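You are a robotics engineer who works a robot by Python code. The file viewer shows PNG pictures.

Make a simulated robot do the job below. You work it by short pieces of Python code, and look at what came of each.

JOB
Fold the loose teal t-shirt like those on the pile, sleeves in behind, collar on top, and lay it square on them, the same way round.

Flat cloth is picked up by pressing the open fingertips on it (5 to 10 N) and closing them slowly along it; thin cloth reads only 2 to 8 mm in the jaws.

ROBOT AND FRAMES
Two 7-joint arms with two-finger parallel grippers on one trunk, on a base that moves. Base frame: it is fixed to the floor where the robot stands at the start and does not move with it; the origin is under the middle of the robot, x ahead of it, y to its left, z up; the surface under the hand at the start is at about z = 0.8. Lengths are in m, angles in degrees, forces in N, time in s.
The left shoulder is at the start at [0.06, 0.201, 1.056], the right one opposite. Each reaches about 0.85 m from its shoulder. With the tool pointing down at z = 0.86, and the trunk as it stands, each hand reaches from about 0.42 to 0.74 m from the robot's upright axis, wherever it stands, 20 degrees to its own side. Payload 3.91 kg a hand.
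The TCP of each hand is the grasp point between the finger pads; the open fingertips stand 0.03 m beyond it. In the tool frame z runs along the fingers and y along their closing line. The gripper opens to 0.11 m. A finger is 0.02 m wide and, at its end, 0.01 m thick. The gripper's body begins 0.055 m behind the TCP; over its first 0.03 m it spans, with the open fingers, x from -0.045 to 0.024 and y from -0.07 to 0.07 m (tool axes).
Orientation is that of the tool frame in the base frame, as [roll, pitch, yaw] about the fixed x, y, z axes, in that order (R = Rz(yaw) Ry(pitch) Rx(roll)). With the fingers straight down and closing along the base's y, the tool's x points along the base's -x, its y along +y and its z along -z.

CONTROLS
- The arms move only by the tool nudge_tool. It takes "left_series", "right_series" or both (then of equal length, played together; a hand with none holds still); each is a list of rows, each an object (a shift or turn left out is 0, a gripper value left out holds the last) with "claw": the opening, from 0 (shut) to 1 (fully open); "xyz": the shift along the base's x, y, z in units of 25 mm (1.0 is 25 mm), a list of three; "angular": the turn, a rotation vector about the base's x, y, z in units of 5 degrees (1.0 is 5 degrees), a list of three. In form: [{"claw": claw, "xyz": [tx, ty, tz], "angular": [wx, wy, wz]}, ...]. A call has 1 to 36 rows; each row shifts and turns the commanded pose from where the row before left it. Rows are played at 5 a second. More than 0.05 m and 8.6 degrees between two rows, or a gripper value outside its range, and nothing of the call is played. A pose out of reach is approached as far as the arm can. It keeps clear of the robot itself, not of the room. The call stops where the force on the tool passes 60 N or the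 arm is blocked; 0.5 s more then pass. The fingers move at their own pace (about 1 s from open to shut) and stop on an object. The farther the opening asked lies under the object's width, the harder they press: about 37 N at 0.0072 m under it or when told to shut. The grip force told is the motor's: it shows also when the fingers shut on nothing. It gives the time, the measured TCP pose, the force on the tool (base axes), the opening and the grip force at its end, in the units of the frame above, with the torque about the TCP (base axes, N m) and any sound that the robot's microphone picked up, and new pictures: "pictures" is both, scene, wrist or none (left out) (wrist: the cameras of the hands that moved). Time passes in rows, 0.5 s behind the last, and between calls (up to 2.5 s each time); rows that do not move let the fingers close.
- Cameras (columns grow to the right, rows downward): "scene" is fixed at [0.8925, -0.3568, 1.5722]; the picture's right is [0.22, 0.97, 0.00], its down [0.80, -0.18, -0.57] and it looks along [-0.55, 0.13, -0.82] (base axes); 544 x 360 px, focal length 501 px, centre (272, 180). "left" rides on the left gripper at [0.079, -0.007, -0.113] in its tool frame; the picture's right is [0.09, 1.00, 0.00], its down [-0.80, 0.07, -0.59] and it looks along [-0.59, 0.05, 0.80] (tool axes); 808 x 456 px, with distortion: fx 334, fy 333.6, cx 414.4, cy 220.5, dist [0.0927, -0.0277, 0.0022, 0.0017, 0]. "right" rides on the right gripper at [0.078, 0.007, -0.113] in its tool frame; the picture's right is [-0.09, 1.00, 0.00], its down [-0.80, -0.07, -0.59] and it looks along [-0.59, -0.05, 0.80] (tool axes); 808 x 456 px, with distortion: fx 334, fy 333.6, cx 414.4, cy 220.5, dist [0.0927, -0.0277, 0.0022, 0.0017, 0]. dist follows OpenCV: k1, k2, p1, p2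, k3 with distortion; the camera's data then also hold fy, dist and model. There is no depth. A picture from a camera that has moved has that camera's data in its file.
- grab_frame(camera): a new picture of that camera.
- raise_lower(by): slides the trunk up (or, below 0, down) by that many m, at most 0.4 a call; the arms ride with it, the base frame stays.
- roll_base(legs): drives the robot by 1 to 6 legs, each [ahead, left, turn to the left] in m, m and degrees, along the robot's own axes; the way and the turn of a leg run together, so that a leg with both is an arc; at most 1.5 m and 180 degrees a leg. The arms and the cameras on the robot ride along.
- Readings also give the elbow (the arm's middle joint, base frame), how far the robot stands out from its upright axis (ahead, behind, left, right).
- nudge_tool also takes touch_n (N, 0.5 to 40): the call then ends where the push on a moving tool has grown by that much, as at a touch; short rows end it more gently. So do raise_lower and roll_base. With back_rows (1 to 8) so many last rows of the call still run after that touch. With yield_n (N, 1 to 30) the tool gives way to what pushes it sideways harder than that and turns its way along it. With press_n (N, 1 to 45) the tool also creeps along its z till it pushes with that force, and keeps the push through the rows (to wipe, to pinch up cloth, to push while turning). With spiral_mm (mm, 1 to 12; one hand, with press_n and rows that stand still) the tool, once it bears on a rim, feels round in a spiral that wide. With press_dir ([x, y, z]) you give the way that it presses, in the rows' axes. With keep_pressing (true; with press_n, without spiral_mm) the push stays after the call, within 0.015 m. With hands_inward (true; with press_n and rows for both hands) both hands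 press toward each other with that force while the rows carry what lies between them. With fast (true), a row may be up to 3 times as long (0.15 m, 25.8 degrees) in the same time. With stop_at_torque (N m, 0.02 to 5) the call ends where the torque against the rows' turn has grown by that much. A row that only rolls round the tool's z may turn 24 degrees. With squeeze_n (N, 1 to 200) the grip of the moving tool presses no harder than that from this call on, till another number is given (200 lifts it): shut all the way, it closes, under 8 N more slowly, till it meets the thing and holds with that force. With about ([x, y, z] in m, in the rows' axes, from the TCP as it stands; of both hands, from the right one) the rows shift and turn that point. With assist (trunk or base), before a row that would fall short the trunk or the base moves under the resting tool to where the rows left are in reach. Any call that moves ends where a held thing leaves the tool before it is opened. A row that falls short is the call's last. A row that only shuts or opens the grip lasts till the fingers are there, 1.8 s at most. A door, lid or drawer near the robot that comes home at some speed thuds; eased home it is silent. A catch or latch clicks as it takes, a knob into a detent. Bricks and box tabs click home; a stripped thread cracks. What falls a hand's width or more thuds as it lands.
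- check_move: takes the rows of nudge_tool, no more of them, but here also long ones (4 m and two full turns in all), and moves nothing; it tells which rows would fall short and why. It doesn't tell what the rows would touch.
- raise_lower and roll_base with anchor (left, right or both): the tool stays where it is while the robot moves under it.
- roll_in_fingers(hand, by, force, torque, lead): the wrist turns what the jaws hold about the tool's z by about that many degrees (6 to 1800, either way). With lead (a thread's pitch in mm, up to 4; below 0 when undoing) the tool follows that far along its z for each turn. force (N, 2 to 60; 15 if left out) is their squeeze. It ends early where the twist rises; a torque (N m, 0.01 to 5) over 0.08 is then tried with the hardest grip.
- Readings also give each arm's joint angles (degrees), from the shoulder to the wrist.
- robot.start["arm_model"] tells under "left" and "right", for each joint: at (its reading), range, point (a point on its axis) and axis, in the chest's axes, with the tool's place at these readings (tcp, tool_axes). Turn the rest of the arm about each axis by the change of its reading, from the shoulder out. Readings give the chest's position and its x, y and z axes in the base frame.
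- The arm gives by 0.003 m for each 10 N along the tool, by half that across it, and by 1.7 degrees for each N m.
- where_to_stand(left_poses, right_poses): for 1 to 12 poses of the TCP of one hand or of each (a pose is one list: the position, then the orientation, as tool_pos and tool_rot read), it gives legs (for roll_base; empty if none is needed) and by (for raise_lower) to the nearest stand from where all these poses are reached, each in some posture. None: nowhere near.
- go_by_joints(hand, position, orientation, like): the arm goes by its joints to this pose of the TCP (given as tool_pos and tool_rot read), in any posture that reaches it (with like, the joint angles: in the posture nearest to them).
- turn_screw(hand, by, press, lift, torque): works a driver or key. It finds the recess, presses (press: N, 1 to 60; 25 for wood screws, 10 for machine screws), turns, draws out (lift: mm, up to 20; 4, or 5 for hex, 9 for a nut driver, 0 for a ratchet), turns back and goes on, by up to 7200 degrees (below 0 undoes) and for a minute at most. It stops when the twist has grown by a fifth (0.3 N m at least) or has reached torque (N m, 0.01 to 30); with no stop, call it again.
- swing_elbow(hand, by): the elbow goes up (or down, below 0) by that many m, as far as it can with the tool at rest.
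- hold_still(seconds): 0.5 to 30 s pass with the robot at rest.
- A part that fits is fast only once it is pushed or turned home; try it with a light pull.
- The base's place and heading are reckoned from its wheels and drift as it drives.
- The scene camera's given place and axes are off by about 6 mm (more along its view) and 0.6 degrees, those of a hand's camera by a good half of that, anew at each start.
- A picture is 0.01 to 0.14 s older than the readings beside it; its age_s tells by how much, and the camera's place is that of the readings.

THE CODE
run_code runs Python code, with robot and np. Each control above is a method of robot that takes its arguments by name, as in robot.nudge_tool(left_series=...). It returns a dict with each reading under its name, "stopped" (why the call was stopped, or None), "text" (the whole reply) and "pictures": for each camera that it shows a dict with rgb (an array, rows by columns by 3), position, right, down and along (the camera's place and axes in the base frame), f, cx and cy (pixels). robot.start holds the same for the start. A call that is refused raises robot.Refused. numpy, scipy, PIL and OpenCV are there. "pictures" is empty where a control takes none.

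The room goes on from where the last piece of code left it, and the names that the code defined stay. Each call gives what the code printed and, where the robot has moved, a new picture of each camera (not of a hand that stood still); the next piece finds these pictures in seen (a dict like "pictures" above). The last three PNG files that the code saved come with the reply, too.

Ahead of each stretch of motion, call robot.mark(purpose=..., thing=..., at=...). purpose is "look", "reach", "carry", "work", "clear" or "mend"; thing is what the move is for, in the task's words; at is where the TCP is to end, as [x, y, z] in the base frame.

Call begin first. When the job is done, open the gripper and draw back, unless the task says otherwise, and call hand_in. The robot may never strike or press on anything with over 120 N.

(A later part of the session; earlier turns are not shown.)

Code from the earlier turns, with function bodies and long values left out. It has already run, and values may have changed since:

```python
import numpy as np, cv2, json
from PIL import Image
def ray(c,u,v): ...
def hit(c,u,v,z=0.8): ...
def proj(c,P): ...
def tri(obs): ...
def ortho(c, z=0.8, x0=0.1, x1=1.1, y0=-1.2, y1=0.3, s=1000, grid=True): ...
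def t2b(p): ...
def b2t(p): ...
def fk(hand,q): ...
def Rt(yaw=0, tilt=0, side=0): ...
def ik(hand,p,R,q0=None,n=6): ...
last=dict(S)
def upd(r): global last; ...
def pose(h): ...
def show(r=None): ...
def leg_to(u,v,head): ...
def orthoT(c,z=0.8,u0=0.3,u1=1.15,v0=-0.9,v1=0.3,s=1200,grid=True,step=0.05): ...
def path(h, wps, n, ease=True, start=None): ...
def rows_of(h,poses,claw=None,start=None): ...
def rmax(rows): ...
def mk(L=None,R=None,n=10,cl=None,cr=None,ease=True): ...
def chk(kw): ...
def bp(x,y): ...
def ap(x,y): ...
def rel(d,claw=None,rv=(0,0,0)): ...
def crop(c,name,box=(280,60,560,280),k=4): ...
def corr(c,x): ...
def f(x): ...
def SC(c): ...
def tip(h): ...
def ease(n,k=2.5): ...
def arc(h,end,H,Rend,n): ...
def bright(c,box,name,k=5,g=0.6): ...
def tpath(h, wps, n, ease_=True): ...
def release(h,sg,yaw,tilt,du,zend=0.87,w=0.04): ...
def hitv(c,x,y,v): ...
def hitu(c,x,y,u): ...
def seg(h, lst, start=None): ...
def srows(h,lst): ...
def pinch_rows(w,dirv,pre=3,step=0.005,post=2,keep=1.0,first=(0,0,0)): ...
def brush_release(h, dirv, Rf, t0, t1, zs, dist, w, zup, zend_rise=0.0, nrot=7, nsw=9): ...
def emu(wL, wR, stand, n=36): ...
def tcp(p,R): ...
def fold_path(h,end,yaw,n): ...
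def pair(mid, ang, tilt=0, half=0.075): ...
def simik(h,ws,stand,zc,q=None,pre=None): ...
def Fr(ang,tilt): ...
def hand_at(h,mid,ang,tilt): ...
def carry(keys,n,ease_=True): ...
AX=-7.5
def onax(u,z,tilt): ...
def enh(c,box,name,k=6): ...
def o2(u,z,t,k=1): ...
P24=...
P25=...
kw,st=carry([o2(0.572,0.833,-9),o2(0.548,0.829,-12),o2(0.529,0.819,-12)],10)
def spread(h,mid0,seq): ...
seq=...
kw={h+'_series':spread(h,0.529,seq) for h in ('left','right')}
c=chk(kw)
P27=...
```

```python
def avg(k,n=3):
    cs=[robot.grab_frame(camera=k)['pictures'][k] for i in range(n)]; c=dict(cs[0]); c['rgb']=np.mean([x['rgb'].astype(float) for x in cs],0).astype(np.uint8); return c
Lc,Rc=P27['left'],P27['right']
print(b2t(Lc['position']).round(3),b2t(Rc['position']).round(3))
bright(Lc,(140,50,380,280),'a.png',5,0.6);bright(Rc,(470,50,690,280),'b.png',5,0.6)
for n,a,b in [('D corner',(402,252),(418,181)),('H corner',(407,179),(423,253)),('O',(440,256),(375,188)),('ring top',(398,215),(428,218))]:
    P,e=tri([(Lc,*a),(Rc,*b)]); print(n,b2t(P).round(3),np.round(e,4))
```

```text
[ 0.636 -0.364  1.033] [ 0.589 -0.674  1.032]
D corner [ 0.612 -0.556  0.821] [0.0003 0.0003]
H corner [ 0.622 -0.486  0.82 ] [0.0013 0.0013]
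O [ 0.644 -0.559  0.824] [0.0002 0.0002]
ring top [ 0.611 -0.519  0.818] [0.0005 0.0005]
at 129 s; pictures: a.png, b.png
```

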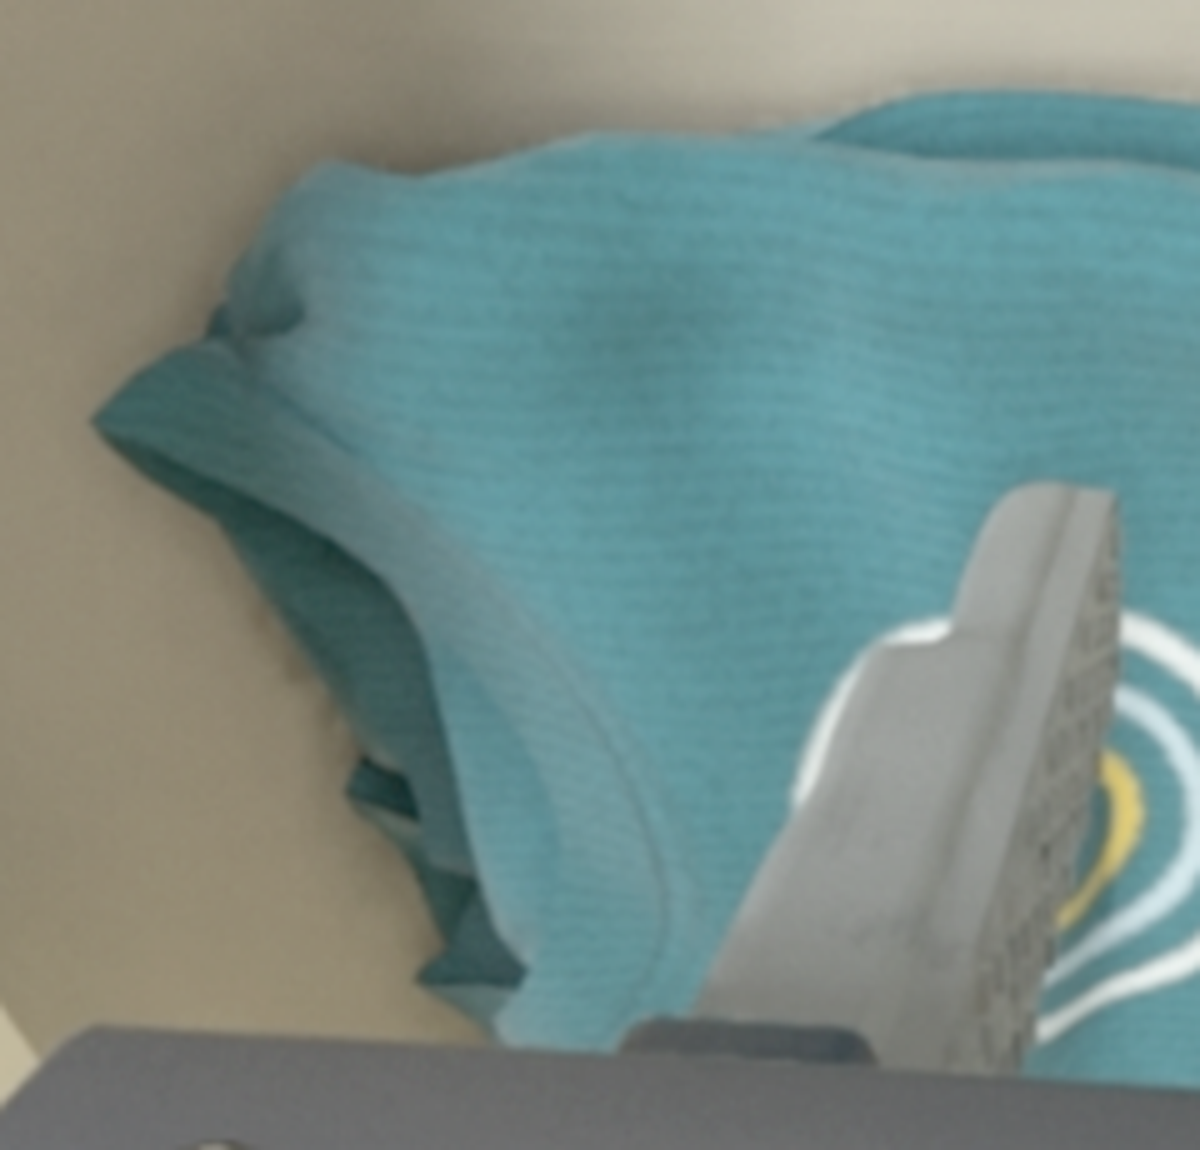

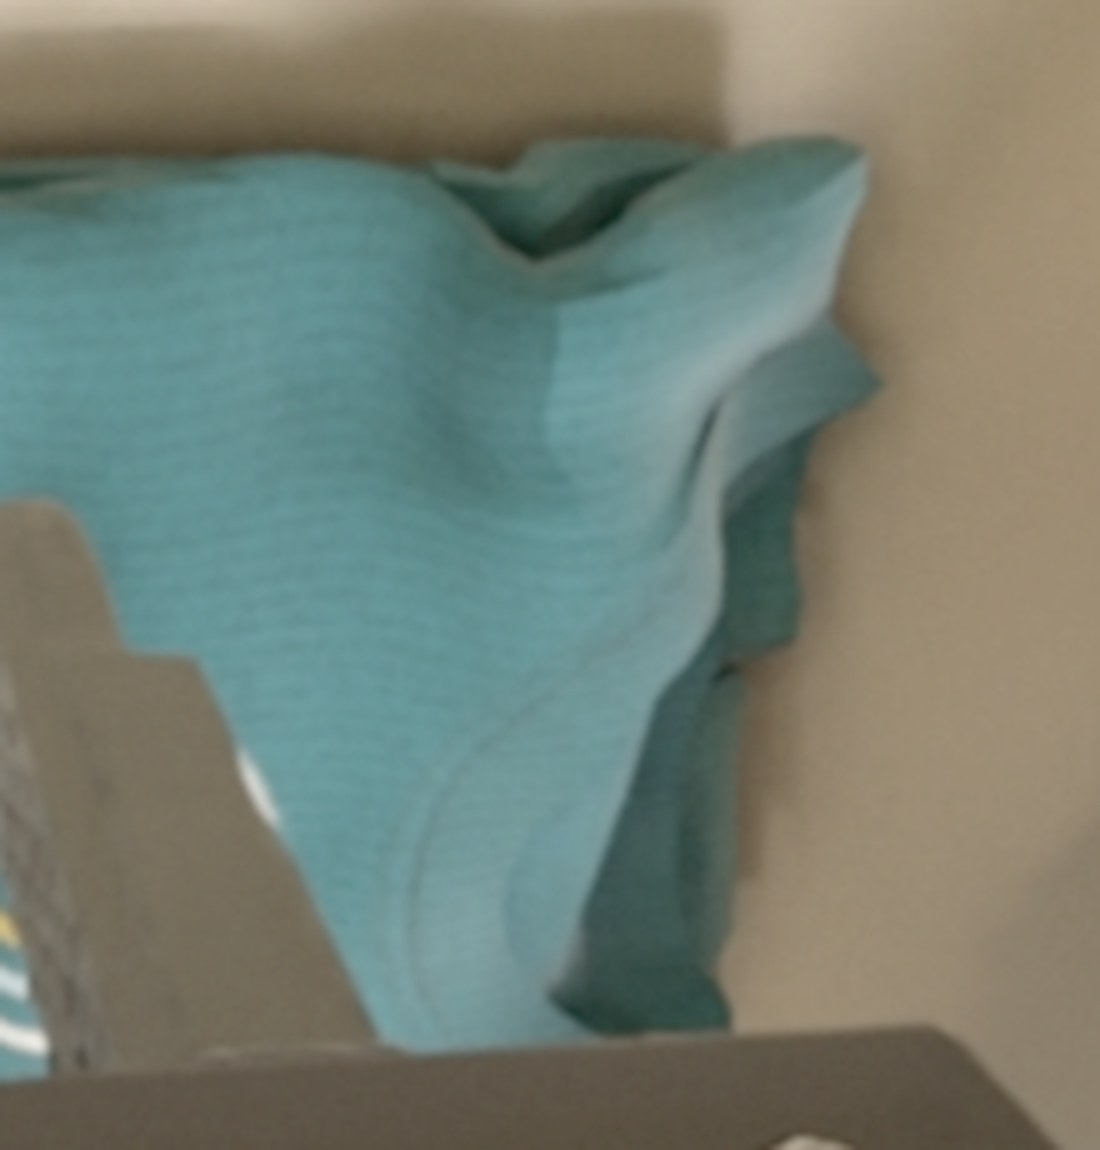

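```python
def both(keys,n,w):
    # keys: list of [u,v,z,ang,tilt] for the midpoint; starts from the measured poses
    out={}
    for h in ('left','right'):
        wps=[hand_at(h,k[:3],k[3],k[4]) for k in keys]
        out[h+'_series']=rows_of(h,path(h,wps,n),w)
    return out
kw=both([o2(0.53,0.872,0)],7,0.07)
c=chk(kw)
if 'every row' in c['text']:
    robot.mark(purpose='mend',thing='ruck in the hem of the folded t-shirt, pulled flat',at=list(t2b([0.535,-0.432,0.838])))
    r=upd(robot.nudge_tool(**kw,pictures='both')); show(); print(last['stands out'])
    P28=r['pictures']
    orthoT(P28['left'],z=0.806,u0=0.42,u1=0.66,v0=-0.62,v1=-0.38,s=4500,step=0.02).save('a.png')
    orthoT(P28['right'],z=0.806,u0=0.42,u1=0.66,v0=-0.64,v1=-0.40,s=4500,step=0.02).save('b.png')
```

```text
{'left_series': (np.float64(0.018), np.float64(0.1)), 'right_series': (np.float64(0.018), np.float64(0.0))}
every row is in reach
t 131.0 stopped None base [ 0.284 -0.324] -35.0 chest z 1.1142
left [ 0.5418 -0.4324  0.9014] zdir [-0.01 -0.01 -1.  ] ydir [ 0.99 -0.14 -0.01] F [0.5 0.1 0.1] open 0.0702 grip 0.2 q [4.9, 78.8, 62.3, 122.3, -86.4, 78.5, 29.9] elbow [ 0.73 -0.19  1.17]
right [ 0.5183 -0.5836  0.9022] zdir [-0.  0. -1.] ydir [-0.99  0.13  0.  ] F [-0.3  0.2 -0.1] open 0.0702 grip 0.0 q [0.5, 29.4, 4.1, 139.3, -61.7, 25.1, -34.9] elbow [ 0.43 -0.68  1.39]
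[0.46, 0.29, 0.32, 0.37]
at 131 s; pictures: scene, right, left, a.png, b.png
```

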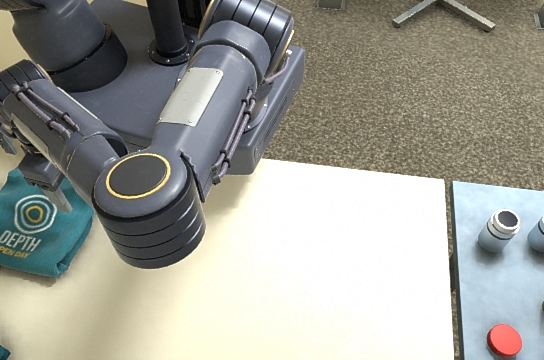

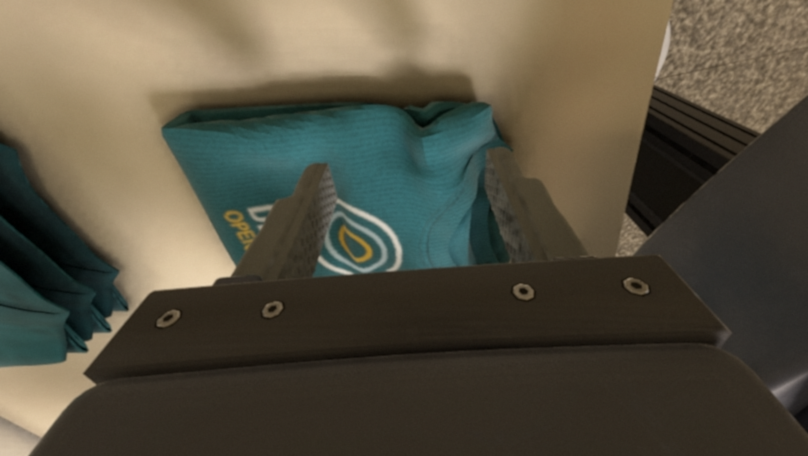

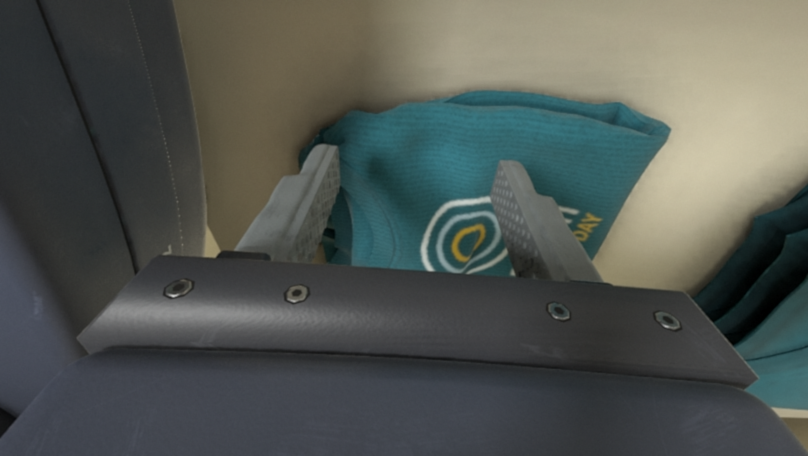

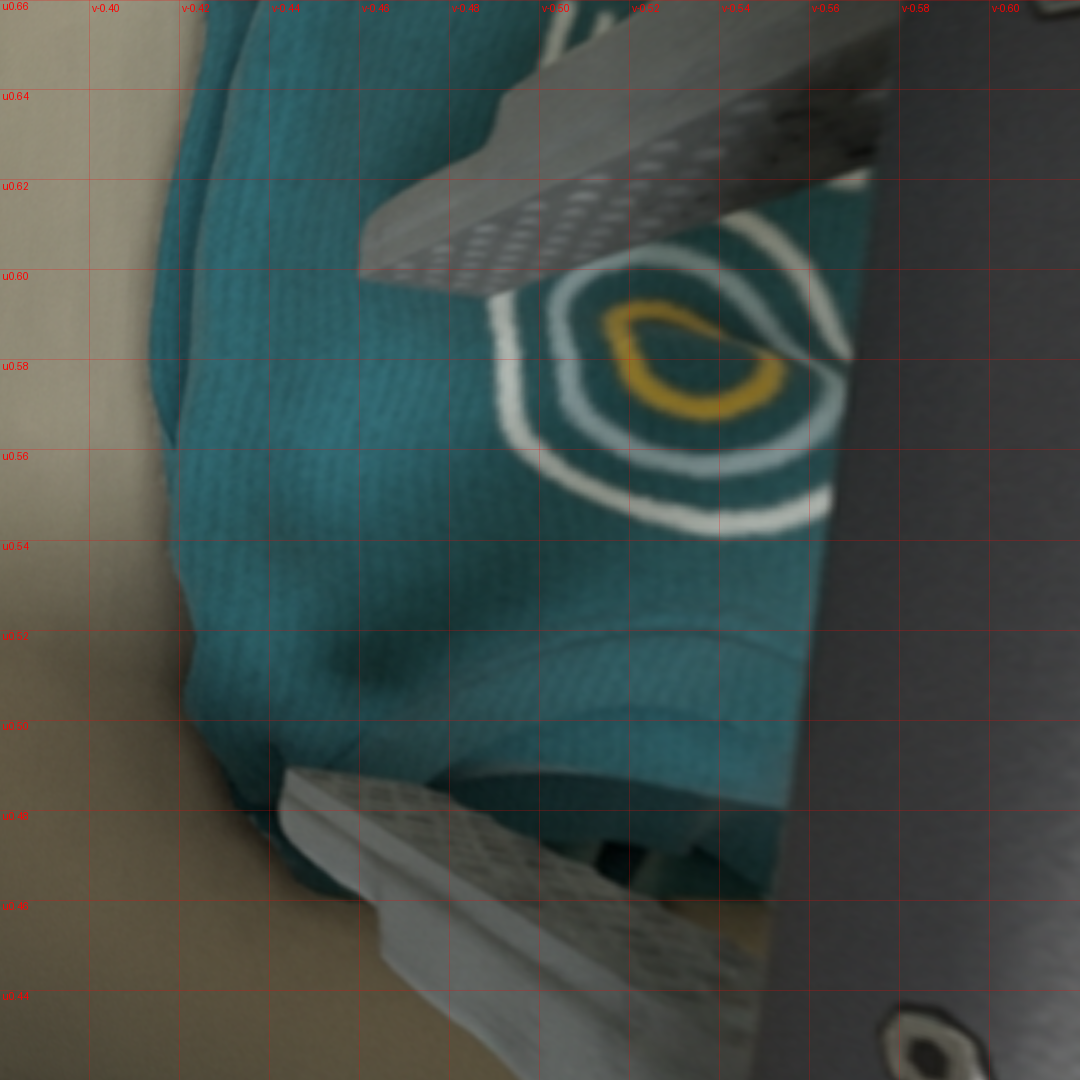

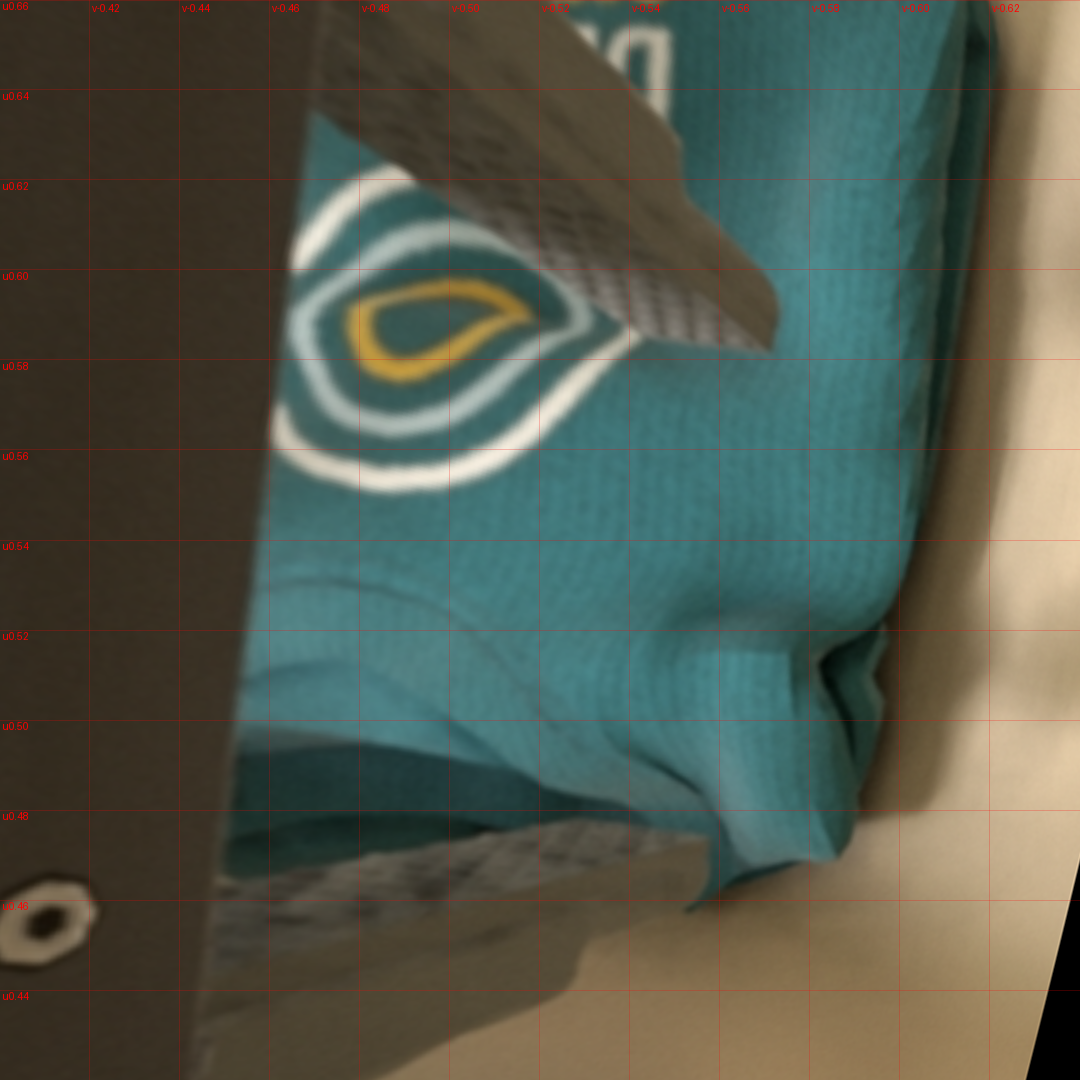

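```python
def Rp(h,tilt,ang=-7.5): return Fr(ang,tilt)@Rt(-90 if h=='left' else 90)
kw=dict(left_series=rows_of('left',tpath('left',[([0.533,-0.440,0.845],Rp('left',3)),([0.526,-0.442,0.819],Rp('left',4))],7),0.07),
        right_series=rows_of('right',tpath('right',[([0.526,-0.584,0.845],Rp('right',2)),([0.521,-0.584,0.818],Rp('right',3))],7),0.07))
c=chk(kw)
if 'every row' in c['text']:
    r=upd(robot.nudge_tool(**kw,pictures='wrist')); show()
    P29=r['pictures']
    bright(P29['left'],(180,60,700,280),'a.png',3,0.6);bright(P29['right'],(130,60,650,280),'b.png',3,0.6)
```

```text
{'left_series': (np.float64(0.012), np.float64(1.4)), 'right_series': (np.float64(0.011), np.float64(0.8))}
every row is in reach
t 132.9 stopped None base [ 0.284 -0.324] -35.0 chest z 1.1141
left [ 0.5241 -0.4416  0.8496] zdir [ 0.07 -0.01 -1.  ] ydir [ 0.99 -0.13  0.07] F [ 0.2 -0.   0.5] open 0.0702 grip 0.1 q [-0.6, 85.4, 53.7, 122.5, -98.5, 76.5, 39.9] elbow [ 0.73 -0.23  1.14]
right [ 0.5197 -0.5833  0.8484] zdir [ 0.05 -0.   -1.  ] ydir [-0.99  0.13 -0.05] F [-0.1  0.4  0.6] open 0.0702 grip 0.0 q [-5.6, 42.6, -7.8, 139.3, -107.1, 15.0, 9.2] elbow [ 0.5  -0.66  1.36]
at 133 s; pictures: scene, right, left, a.png, b.png
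```

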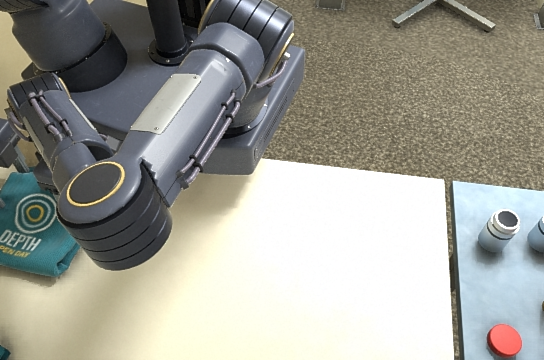

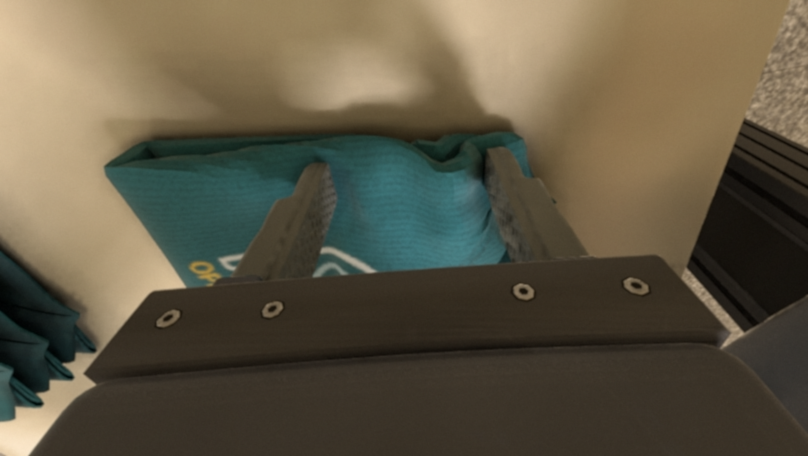

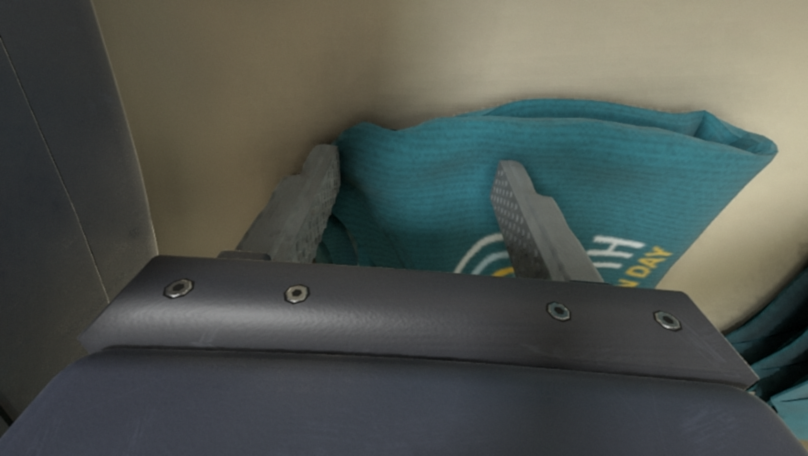

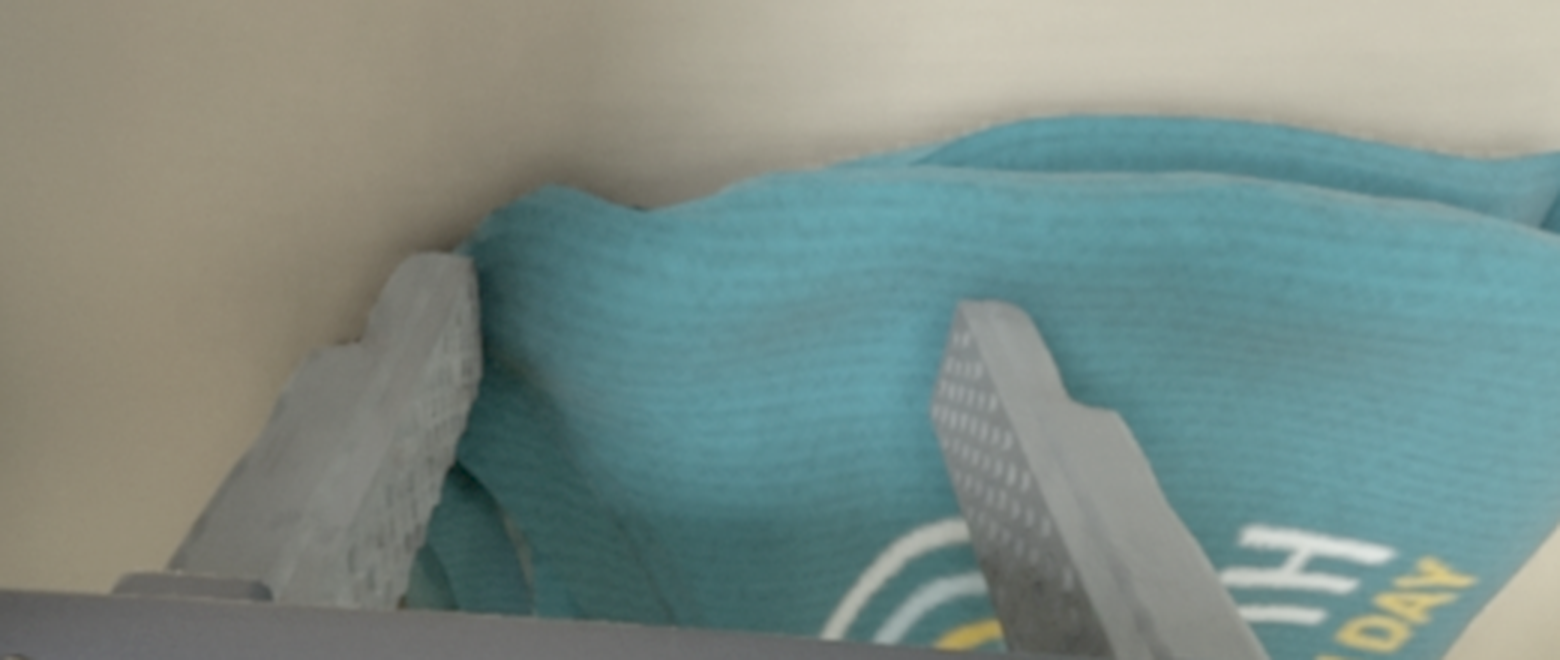

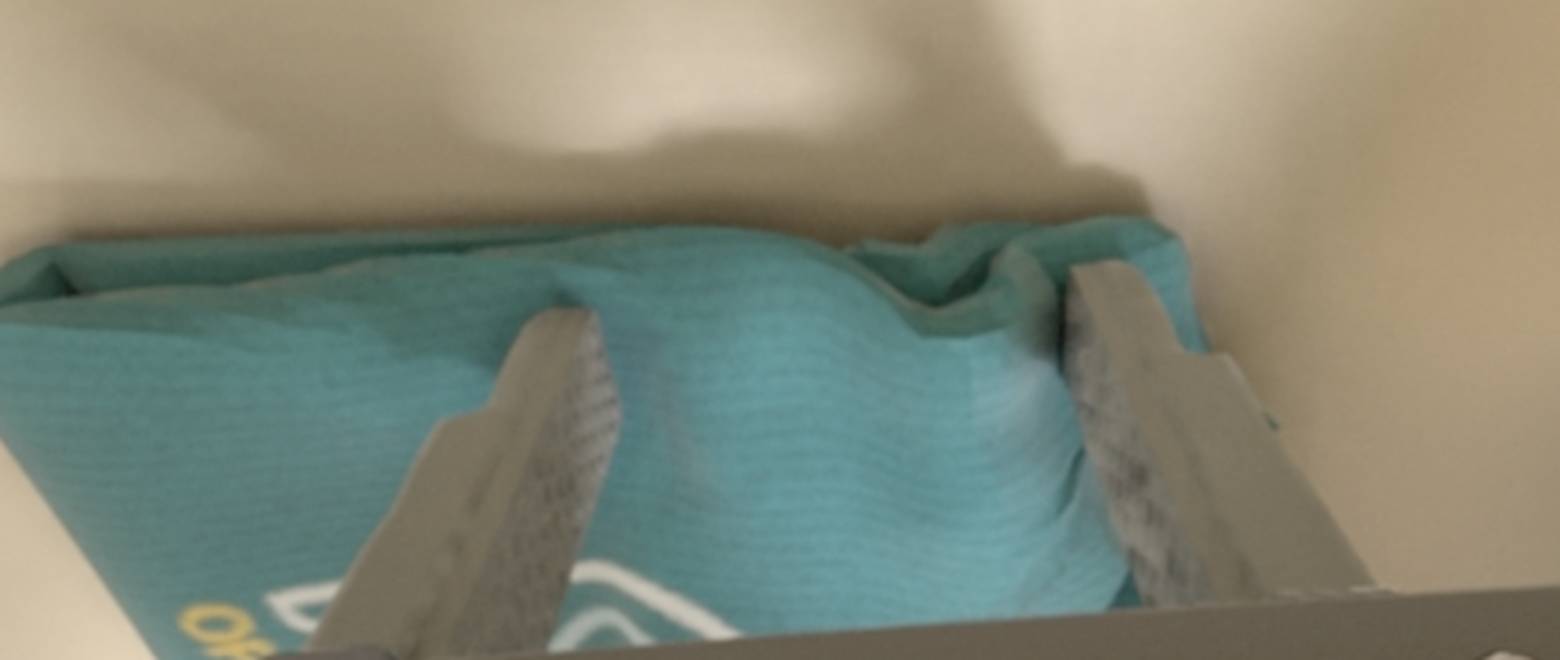

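```python
AXV=np.array([np.cos(np.radians(AX)),np.sin(np.radians(AX)),0])
def open_rows(w0,w1,dirv,pre=5,step=0.005,post=2,first=(0,0,0)):
    n=int(round((w1-w0)/step)); cl=[w0]*pre+[w0+step*(i+1) for i in range(n)]+[w1]*post
    sh=np.zeros(len(cl)); sh[pre:pre+n]=(w1-w0)/2/n
    return [rel(np.array(dirv)*s+(np.array(first) if i==0 else 0),c) for i,(s,c) in enumerate(zip(sh,cl))]
r=upd(robot.nudge_tool(left_series=open_rows(0.07,0.105,AXV,first=(0,0,-0.003)),right_series=open_rows(0.07,0.105,AXV,first=(0,0,-0.003)),press_n=6,pictures='both')); show()
P30=r['pictures']
print(last['left_moment'],last['right_moment'])
bright(P30['left'],(180,60,808,300),'a.png',3,0.6);bright(P30['right'],(30,60,650,300),'b.png',3,0.6)
```

```text
t 136.4 stopped None base [ 0.284 -0.324] -35.0 chest z 1.1142
left [ 0.5406 -0.4445  0.8404] zdir [ 0.06 -0.01 -1.  ] ydir [ 0.99 -0.13  0.06] F [-0.4  0.2  7.3] open 0.105 grip 0.1 q [1.3, 85.2, 52.2, 120.1, -98.8, 74.6, 36.1] elbow [ 0.73 -0.22  1.14]
right [ 0.5345 -0.5853  0.8415] zdir [ 0.04 -0.01 -1.  ] ydir [-0.99  0.13 -0.04] F [-1.7  0.9  6. ] open 0.1047 grip 0.0 q [-8.2, 44.7, -10.7, 135.9, -100.5, 12.5, 3.2] elbow [ 0.51 -0.65  1.35]
[0.08, 0.36, 0.0] [0.11, 0.25, -0.01]
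at 136 s; pictures: scene, right, left, a.png, b.png
```

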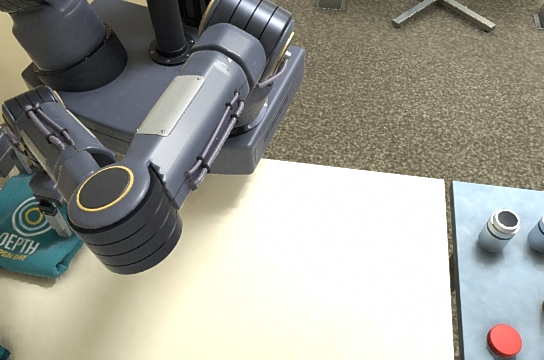

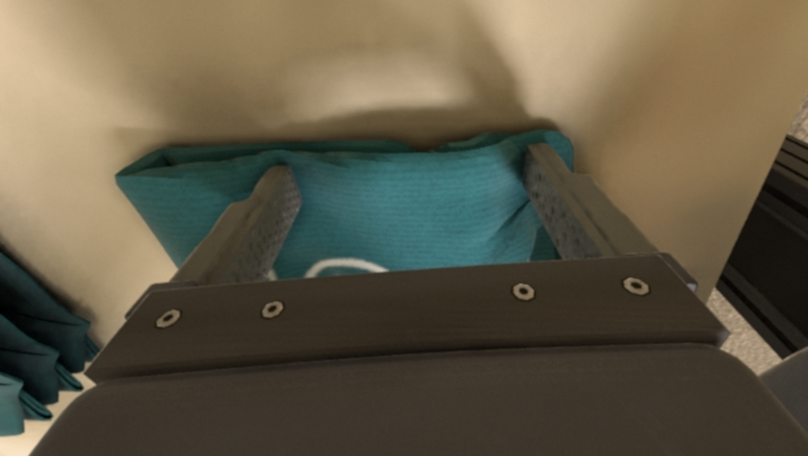

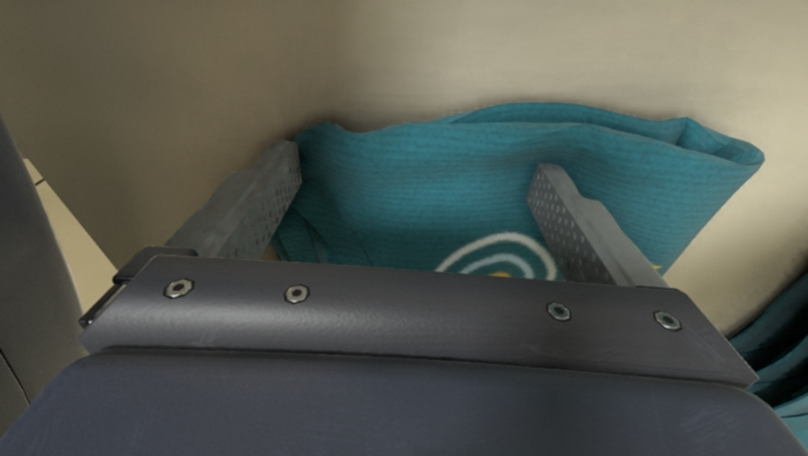

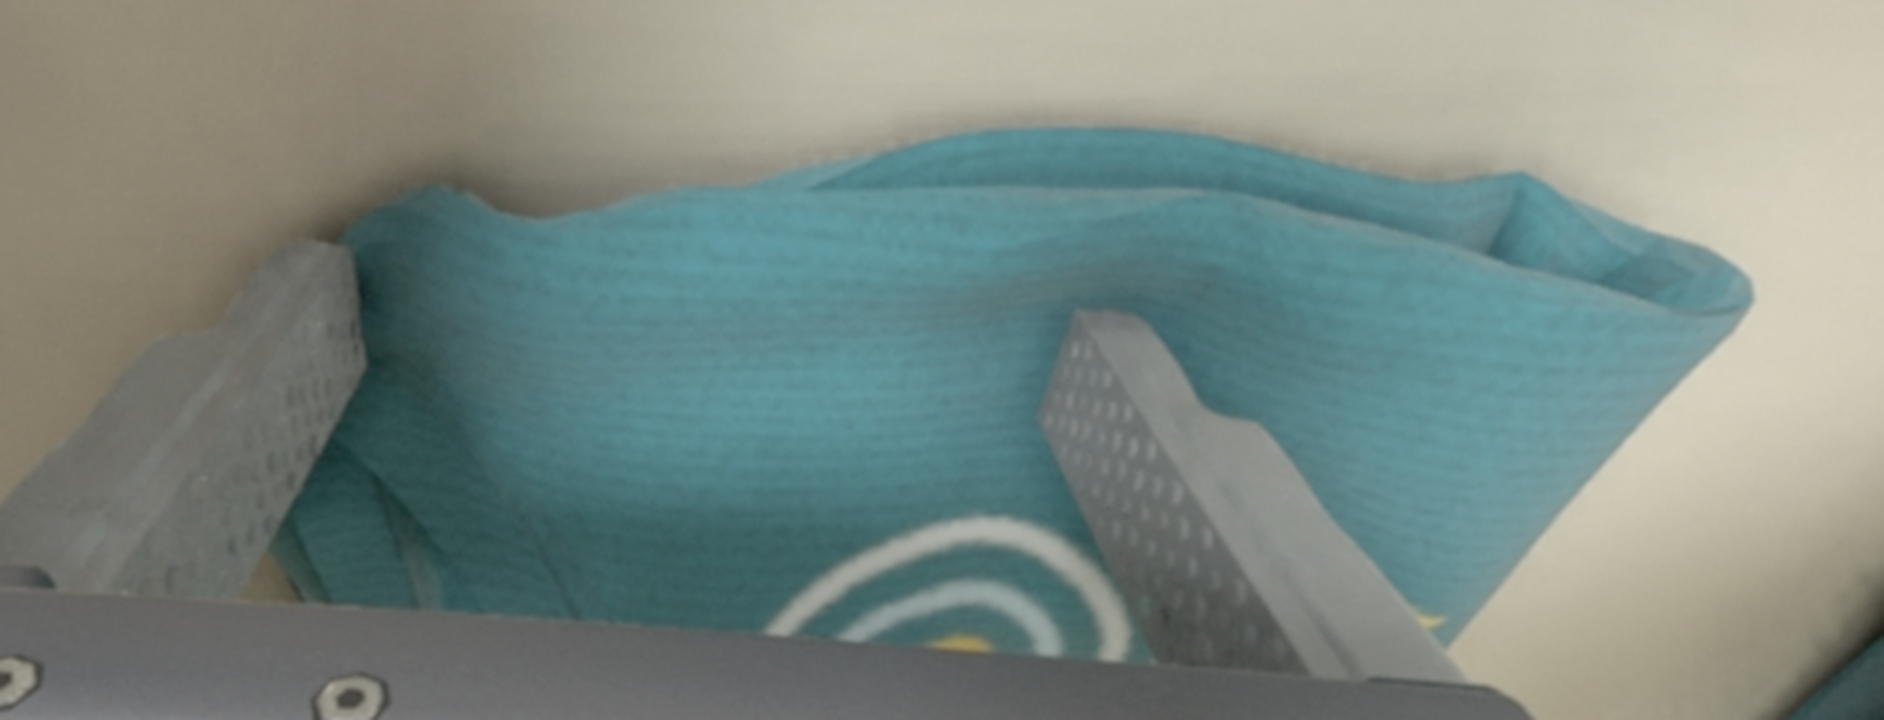

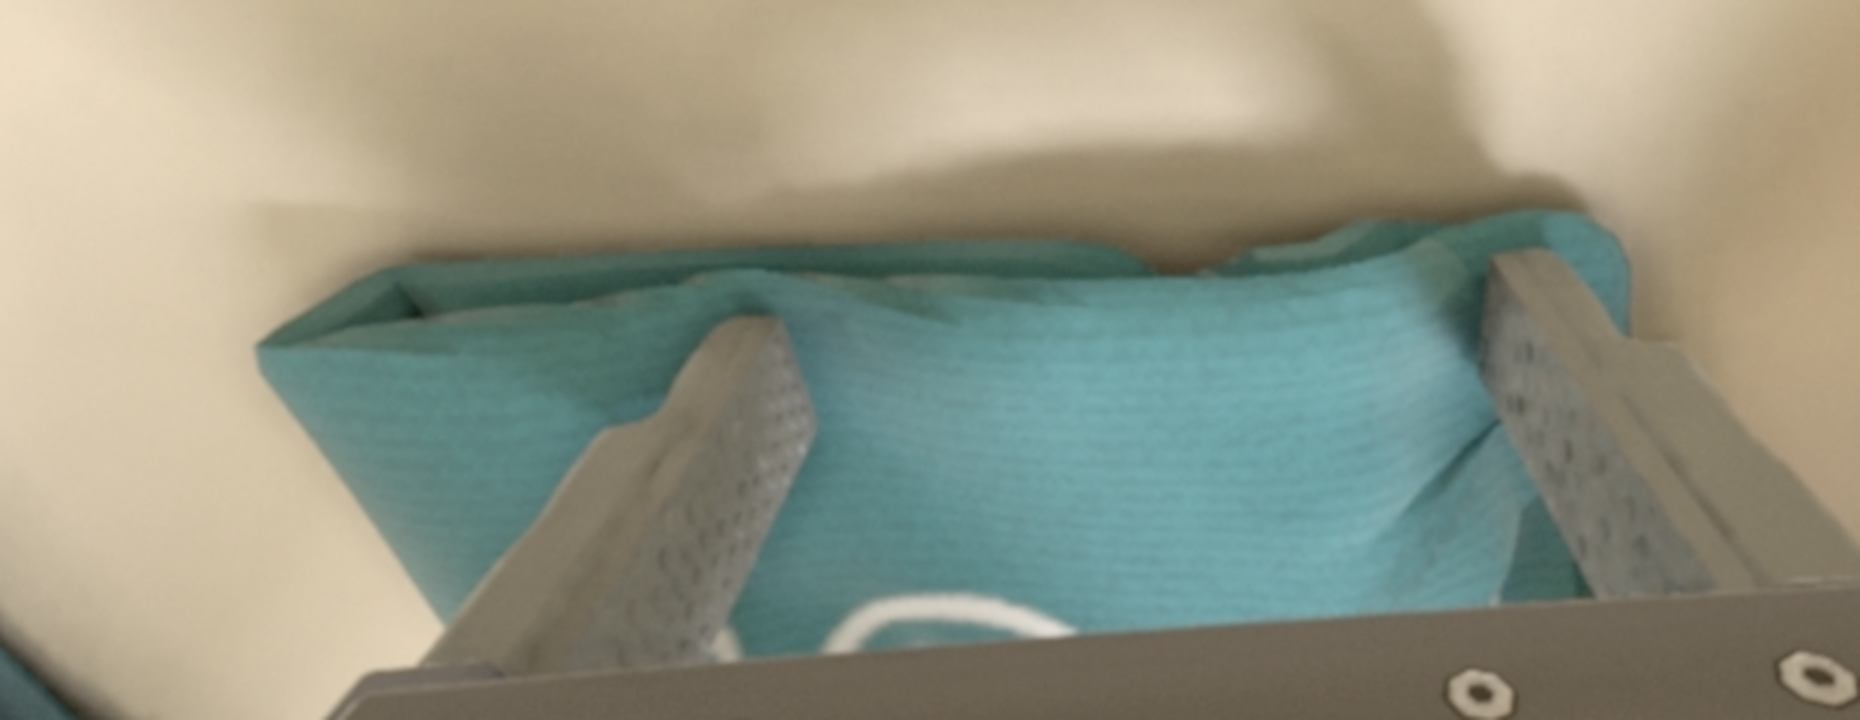

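```python
kw=dict(left_series=rows_of('left',tpath('left',[([0.546,-0.4445,0.855],Rp('left',3)),([0.60,-0.447,0.89],Rp('left',1)),([0.655,-0.452,0.888],Rp('left',0))],10),[0.105]*4+[0.045]*6),
        right_series=rows_of('right',tpath('right',[([0.539,-0.5853,0.855],Rp('right',2)),([0.585,-0.593,0.89],Rp('right',1)),([0.636,-0.600,0.888],Rp('right',0))],10),[0.105]*4+[0.045]*6))
c=chk(kw)
if 'every row' in c['text']:
    robot.mark(purpose='reach',thing='fold end of the folded t-shirt',at=list(t2b([0.655,-0.452,0.84])))
    r=upd(robot.nudge_tool(**kw,pictures='both')); show(); print(last['stands out'])
    P31=r['pictures']
    orthoT(P31['left'],z=0.82,u0=0.42,u1=0.8,v0=-0.66,v1=-0.36,s=3000,step=0.02).save('a.png')
    orthoT(P31['right'],z=0.82,u0=0.42,u1=0.8,v0=-0.66,v1=-0.36,s=3000,step=0.02).save('b.png')
    bright(P31['scene'],(0,150,130,290),'c.png',7,0.8)
```

```text
{'left_series': (np.float64(0.024), np.float64(0.6)), 'right_series': (np.float64(0.022), np.float64(0.4))}
every row is in reach
t 138.7 stopped None base [ 0.284 -0.324] -35.0 chest z 1.1138
left [ 0.656  -0.4523  0.9161] zdir [ 0.01  0.   -1.  ] ydir [ 0.99 -0.13  0.01] F [ 0.4 -0.1  0.2] open 0.0452 grip 0.0 q [9.9, 75.4, 62.6, 105.5, -82.5, 80.6, 7.4] elbow [ 0.73 -0.15  1.18]
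right [ 0.6386 -0.6004  0.9177] zdir [ 0.01 -0.   -1.  ] ydir [-0.99  0.13 -0.01] F [-0.2  0.2 -0.3] open 0.0452 grip 0.1 q [3.2, 36.3, 10.5, 116.0, -45.2, 38.5, -53.9] elbow [ 0.46 -0.69  1.37]
[0.47, 0.29, 0.34, 0.38]
at 139 s; pictures: scene, right, left, a.png, b.png, c.png
```

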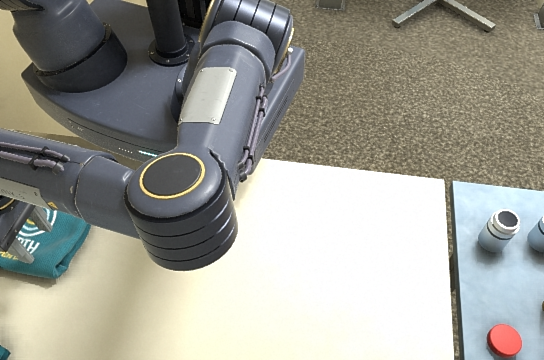

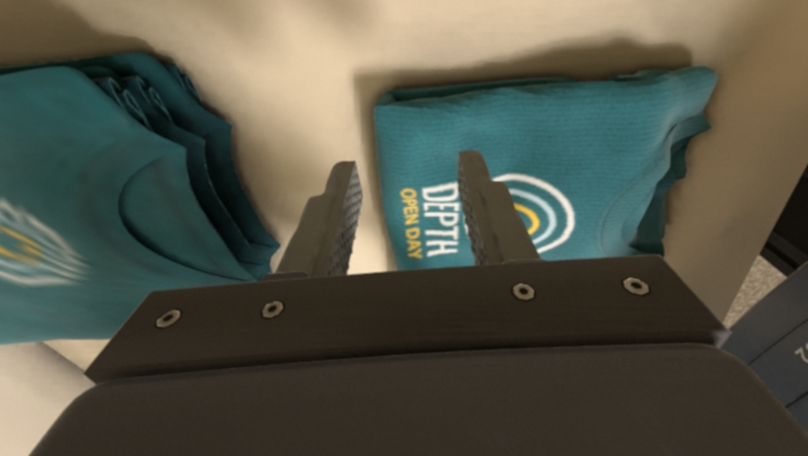

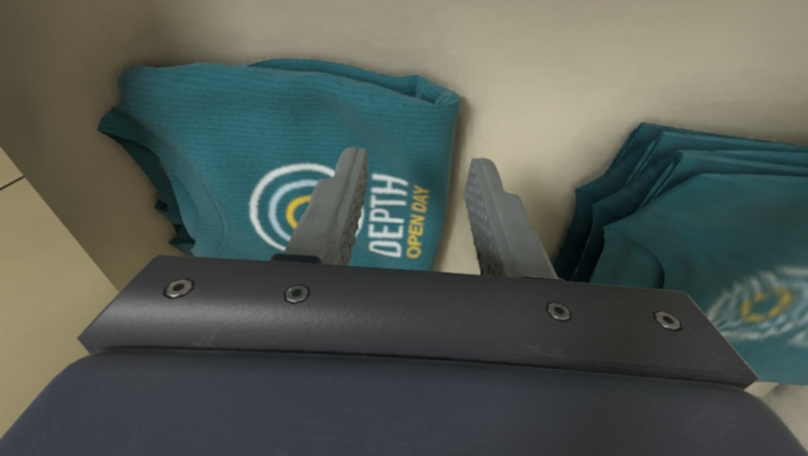

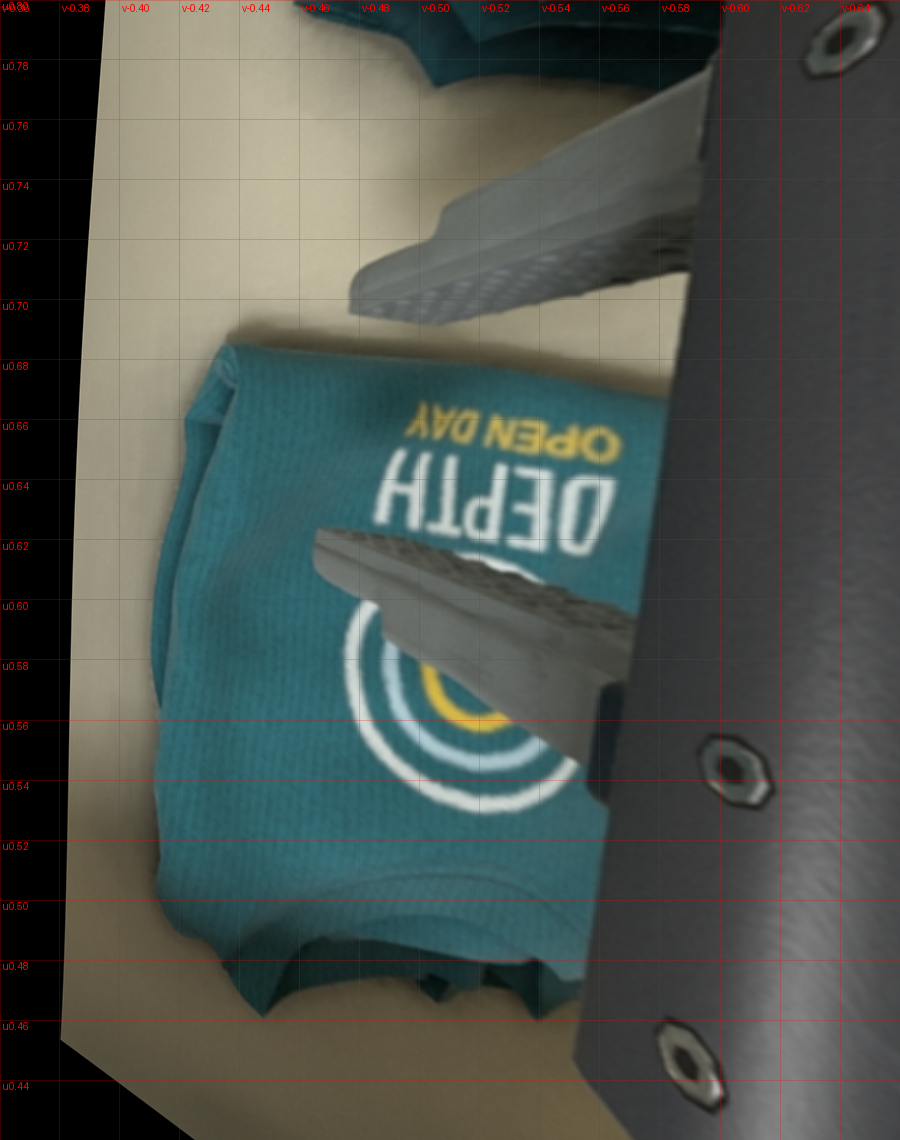

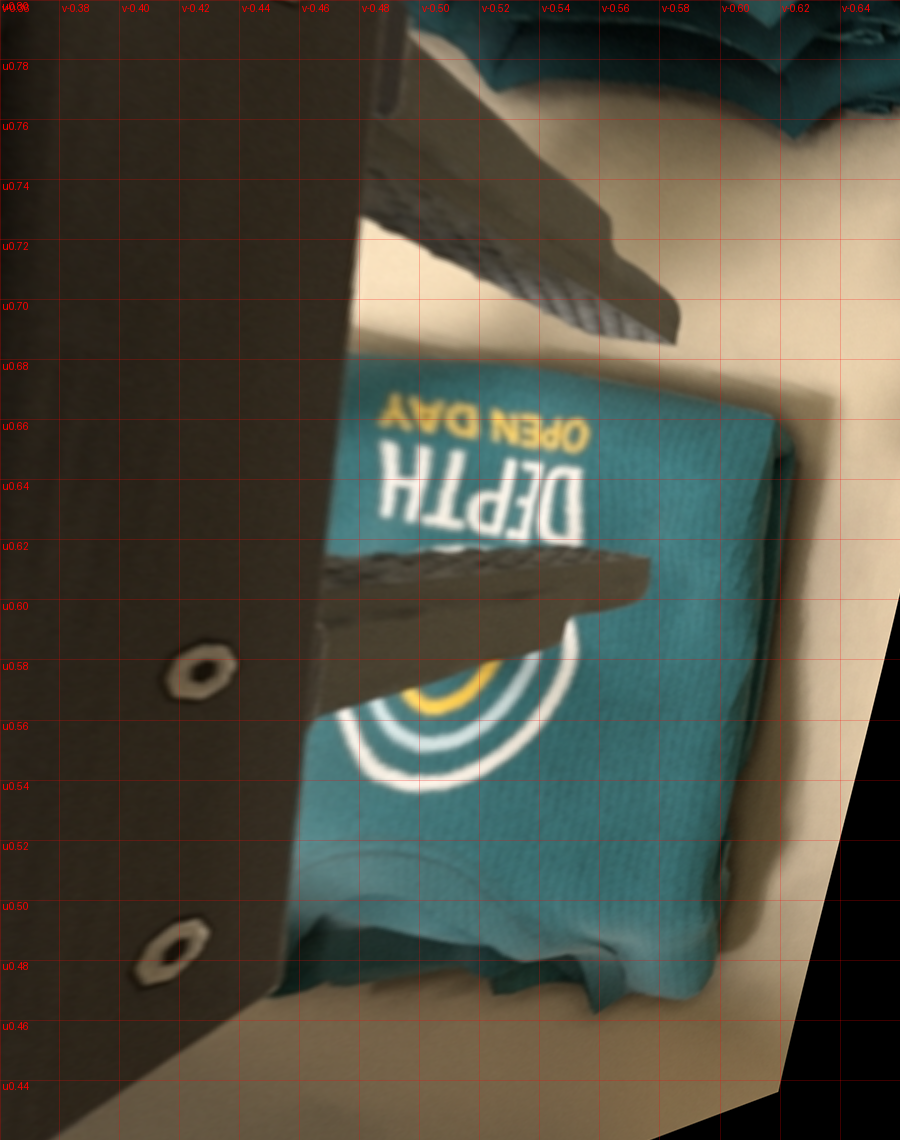

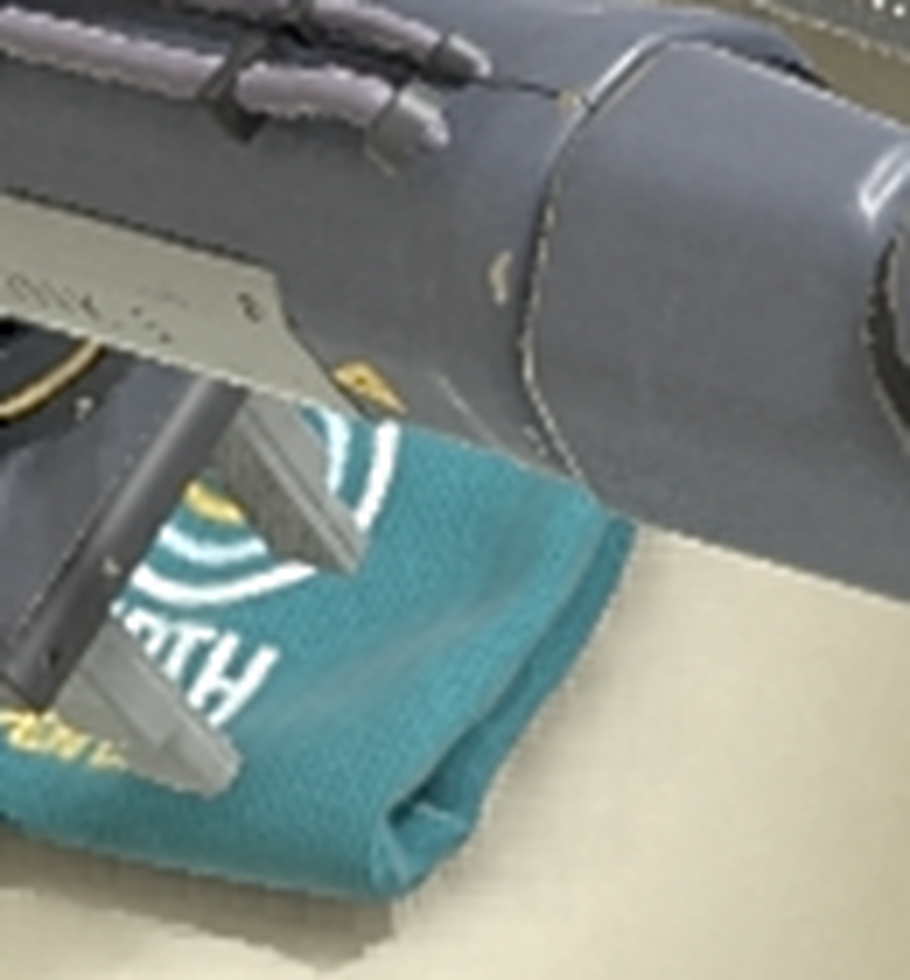

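```python
show()
```

```text
t 138.7 stopped None base [ 0.284 -0.324] -35.0 chest z 1.1138
left [ 0.656  -0.4523  0.9161] zdir [ 0.01  0.   -1.  ] ydir [ 0.99 -0.13  0.01] F [ 0.4 -0.1  0.2] open 0.0452 grip 0.0 q [9.9, 75.4, 62.6, 105.5, -82.5, 80.6, 7.4] elbow [ 0.73 -0.15  1.18]
right [ 0.6386 -0.6004  0.9177] zdir [ 0.01 -0.   -1.  ] ydir [-0.99  0.13 -0.01] F [-0.2  0.2 -0.3] open 0.0452 grip 0.1 q [3.2, 36.3, 10.5, 116.0, -45.2, 38.5, -53.9] elbow [ 0.46 -0.69  1.37]
at 139 s; pictures: none, as the robot has not moved
```

```python
P32={}
for c in ('left','right','scene'):
    r=robot.grab_frame(camera=c); P32[c]=r['pictures'][c]
Image.fromarray(P32['left']['rgb']).resize((1616,912),Image.LANCZOS).save('a.png')
Image.fromarray(P32['right']['rgb']).resize((1616,912),Image.LANCZOS).save('b.png')
Image.fromarray(P32['scene']['rgb']).resize((1088,720),Image.LANCZOS).save('c.png')
for c in ('left','right'): print(c,b2t(P32[c]['position']),b2t(P32[c]['along']))
```

```text
left [ 0.65926397 -0.3728011   1.0306    ] [-0.01922795 -0.59187051 -0.8058    ]
right [ 0.61951522 -0.67789541  1.031     ] [ 0.13783373  0.57885089 -0.8037    ]
at 139 s; pictures: a.png, b.png, c.png
```

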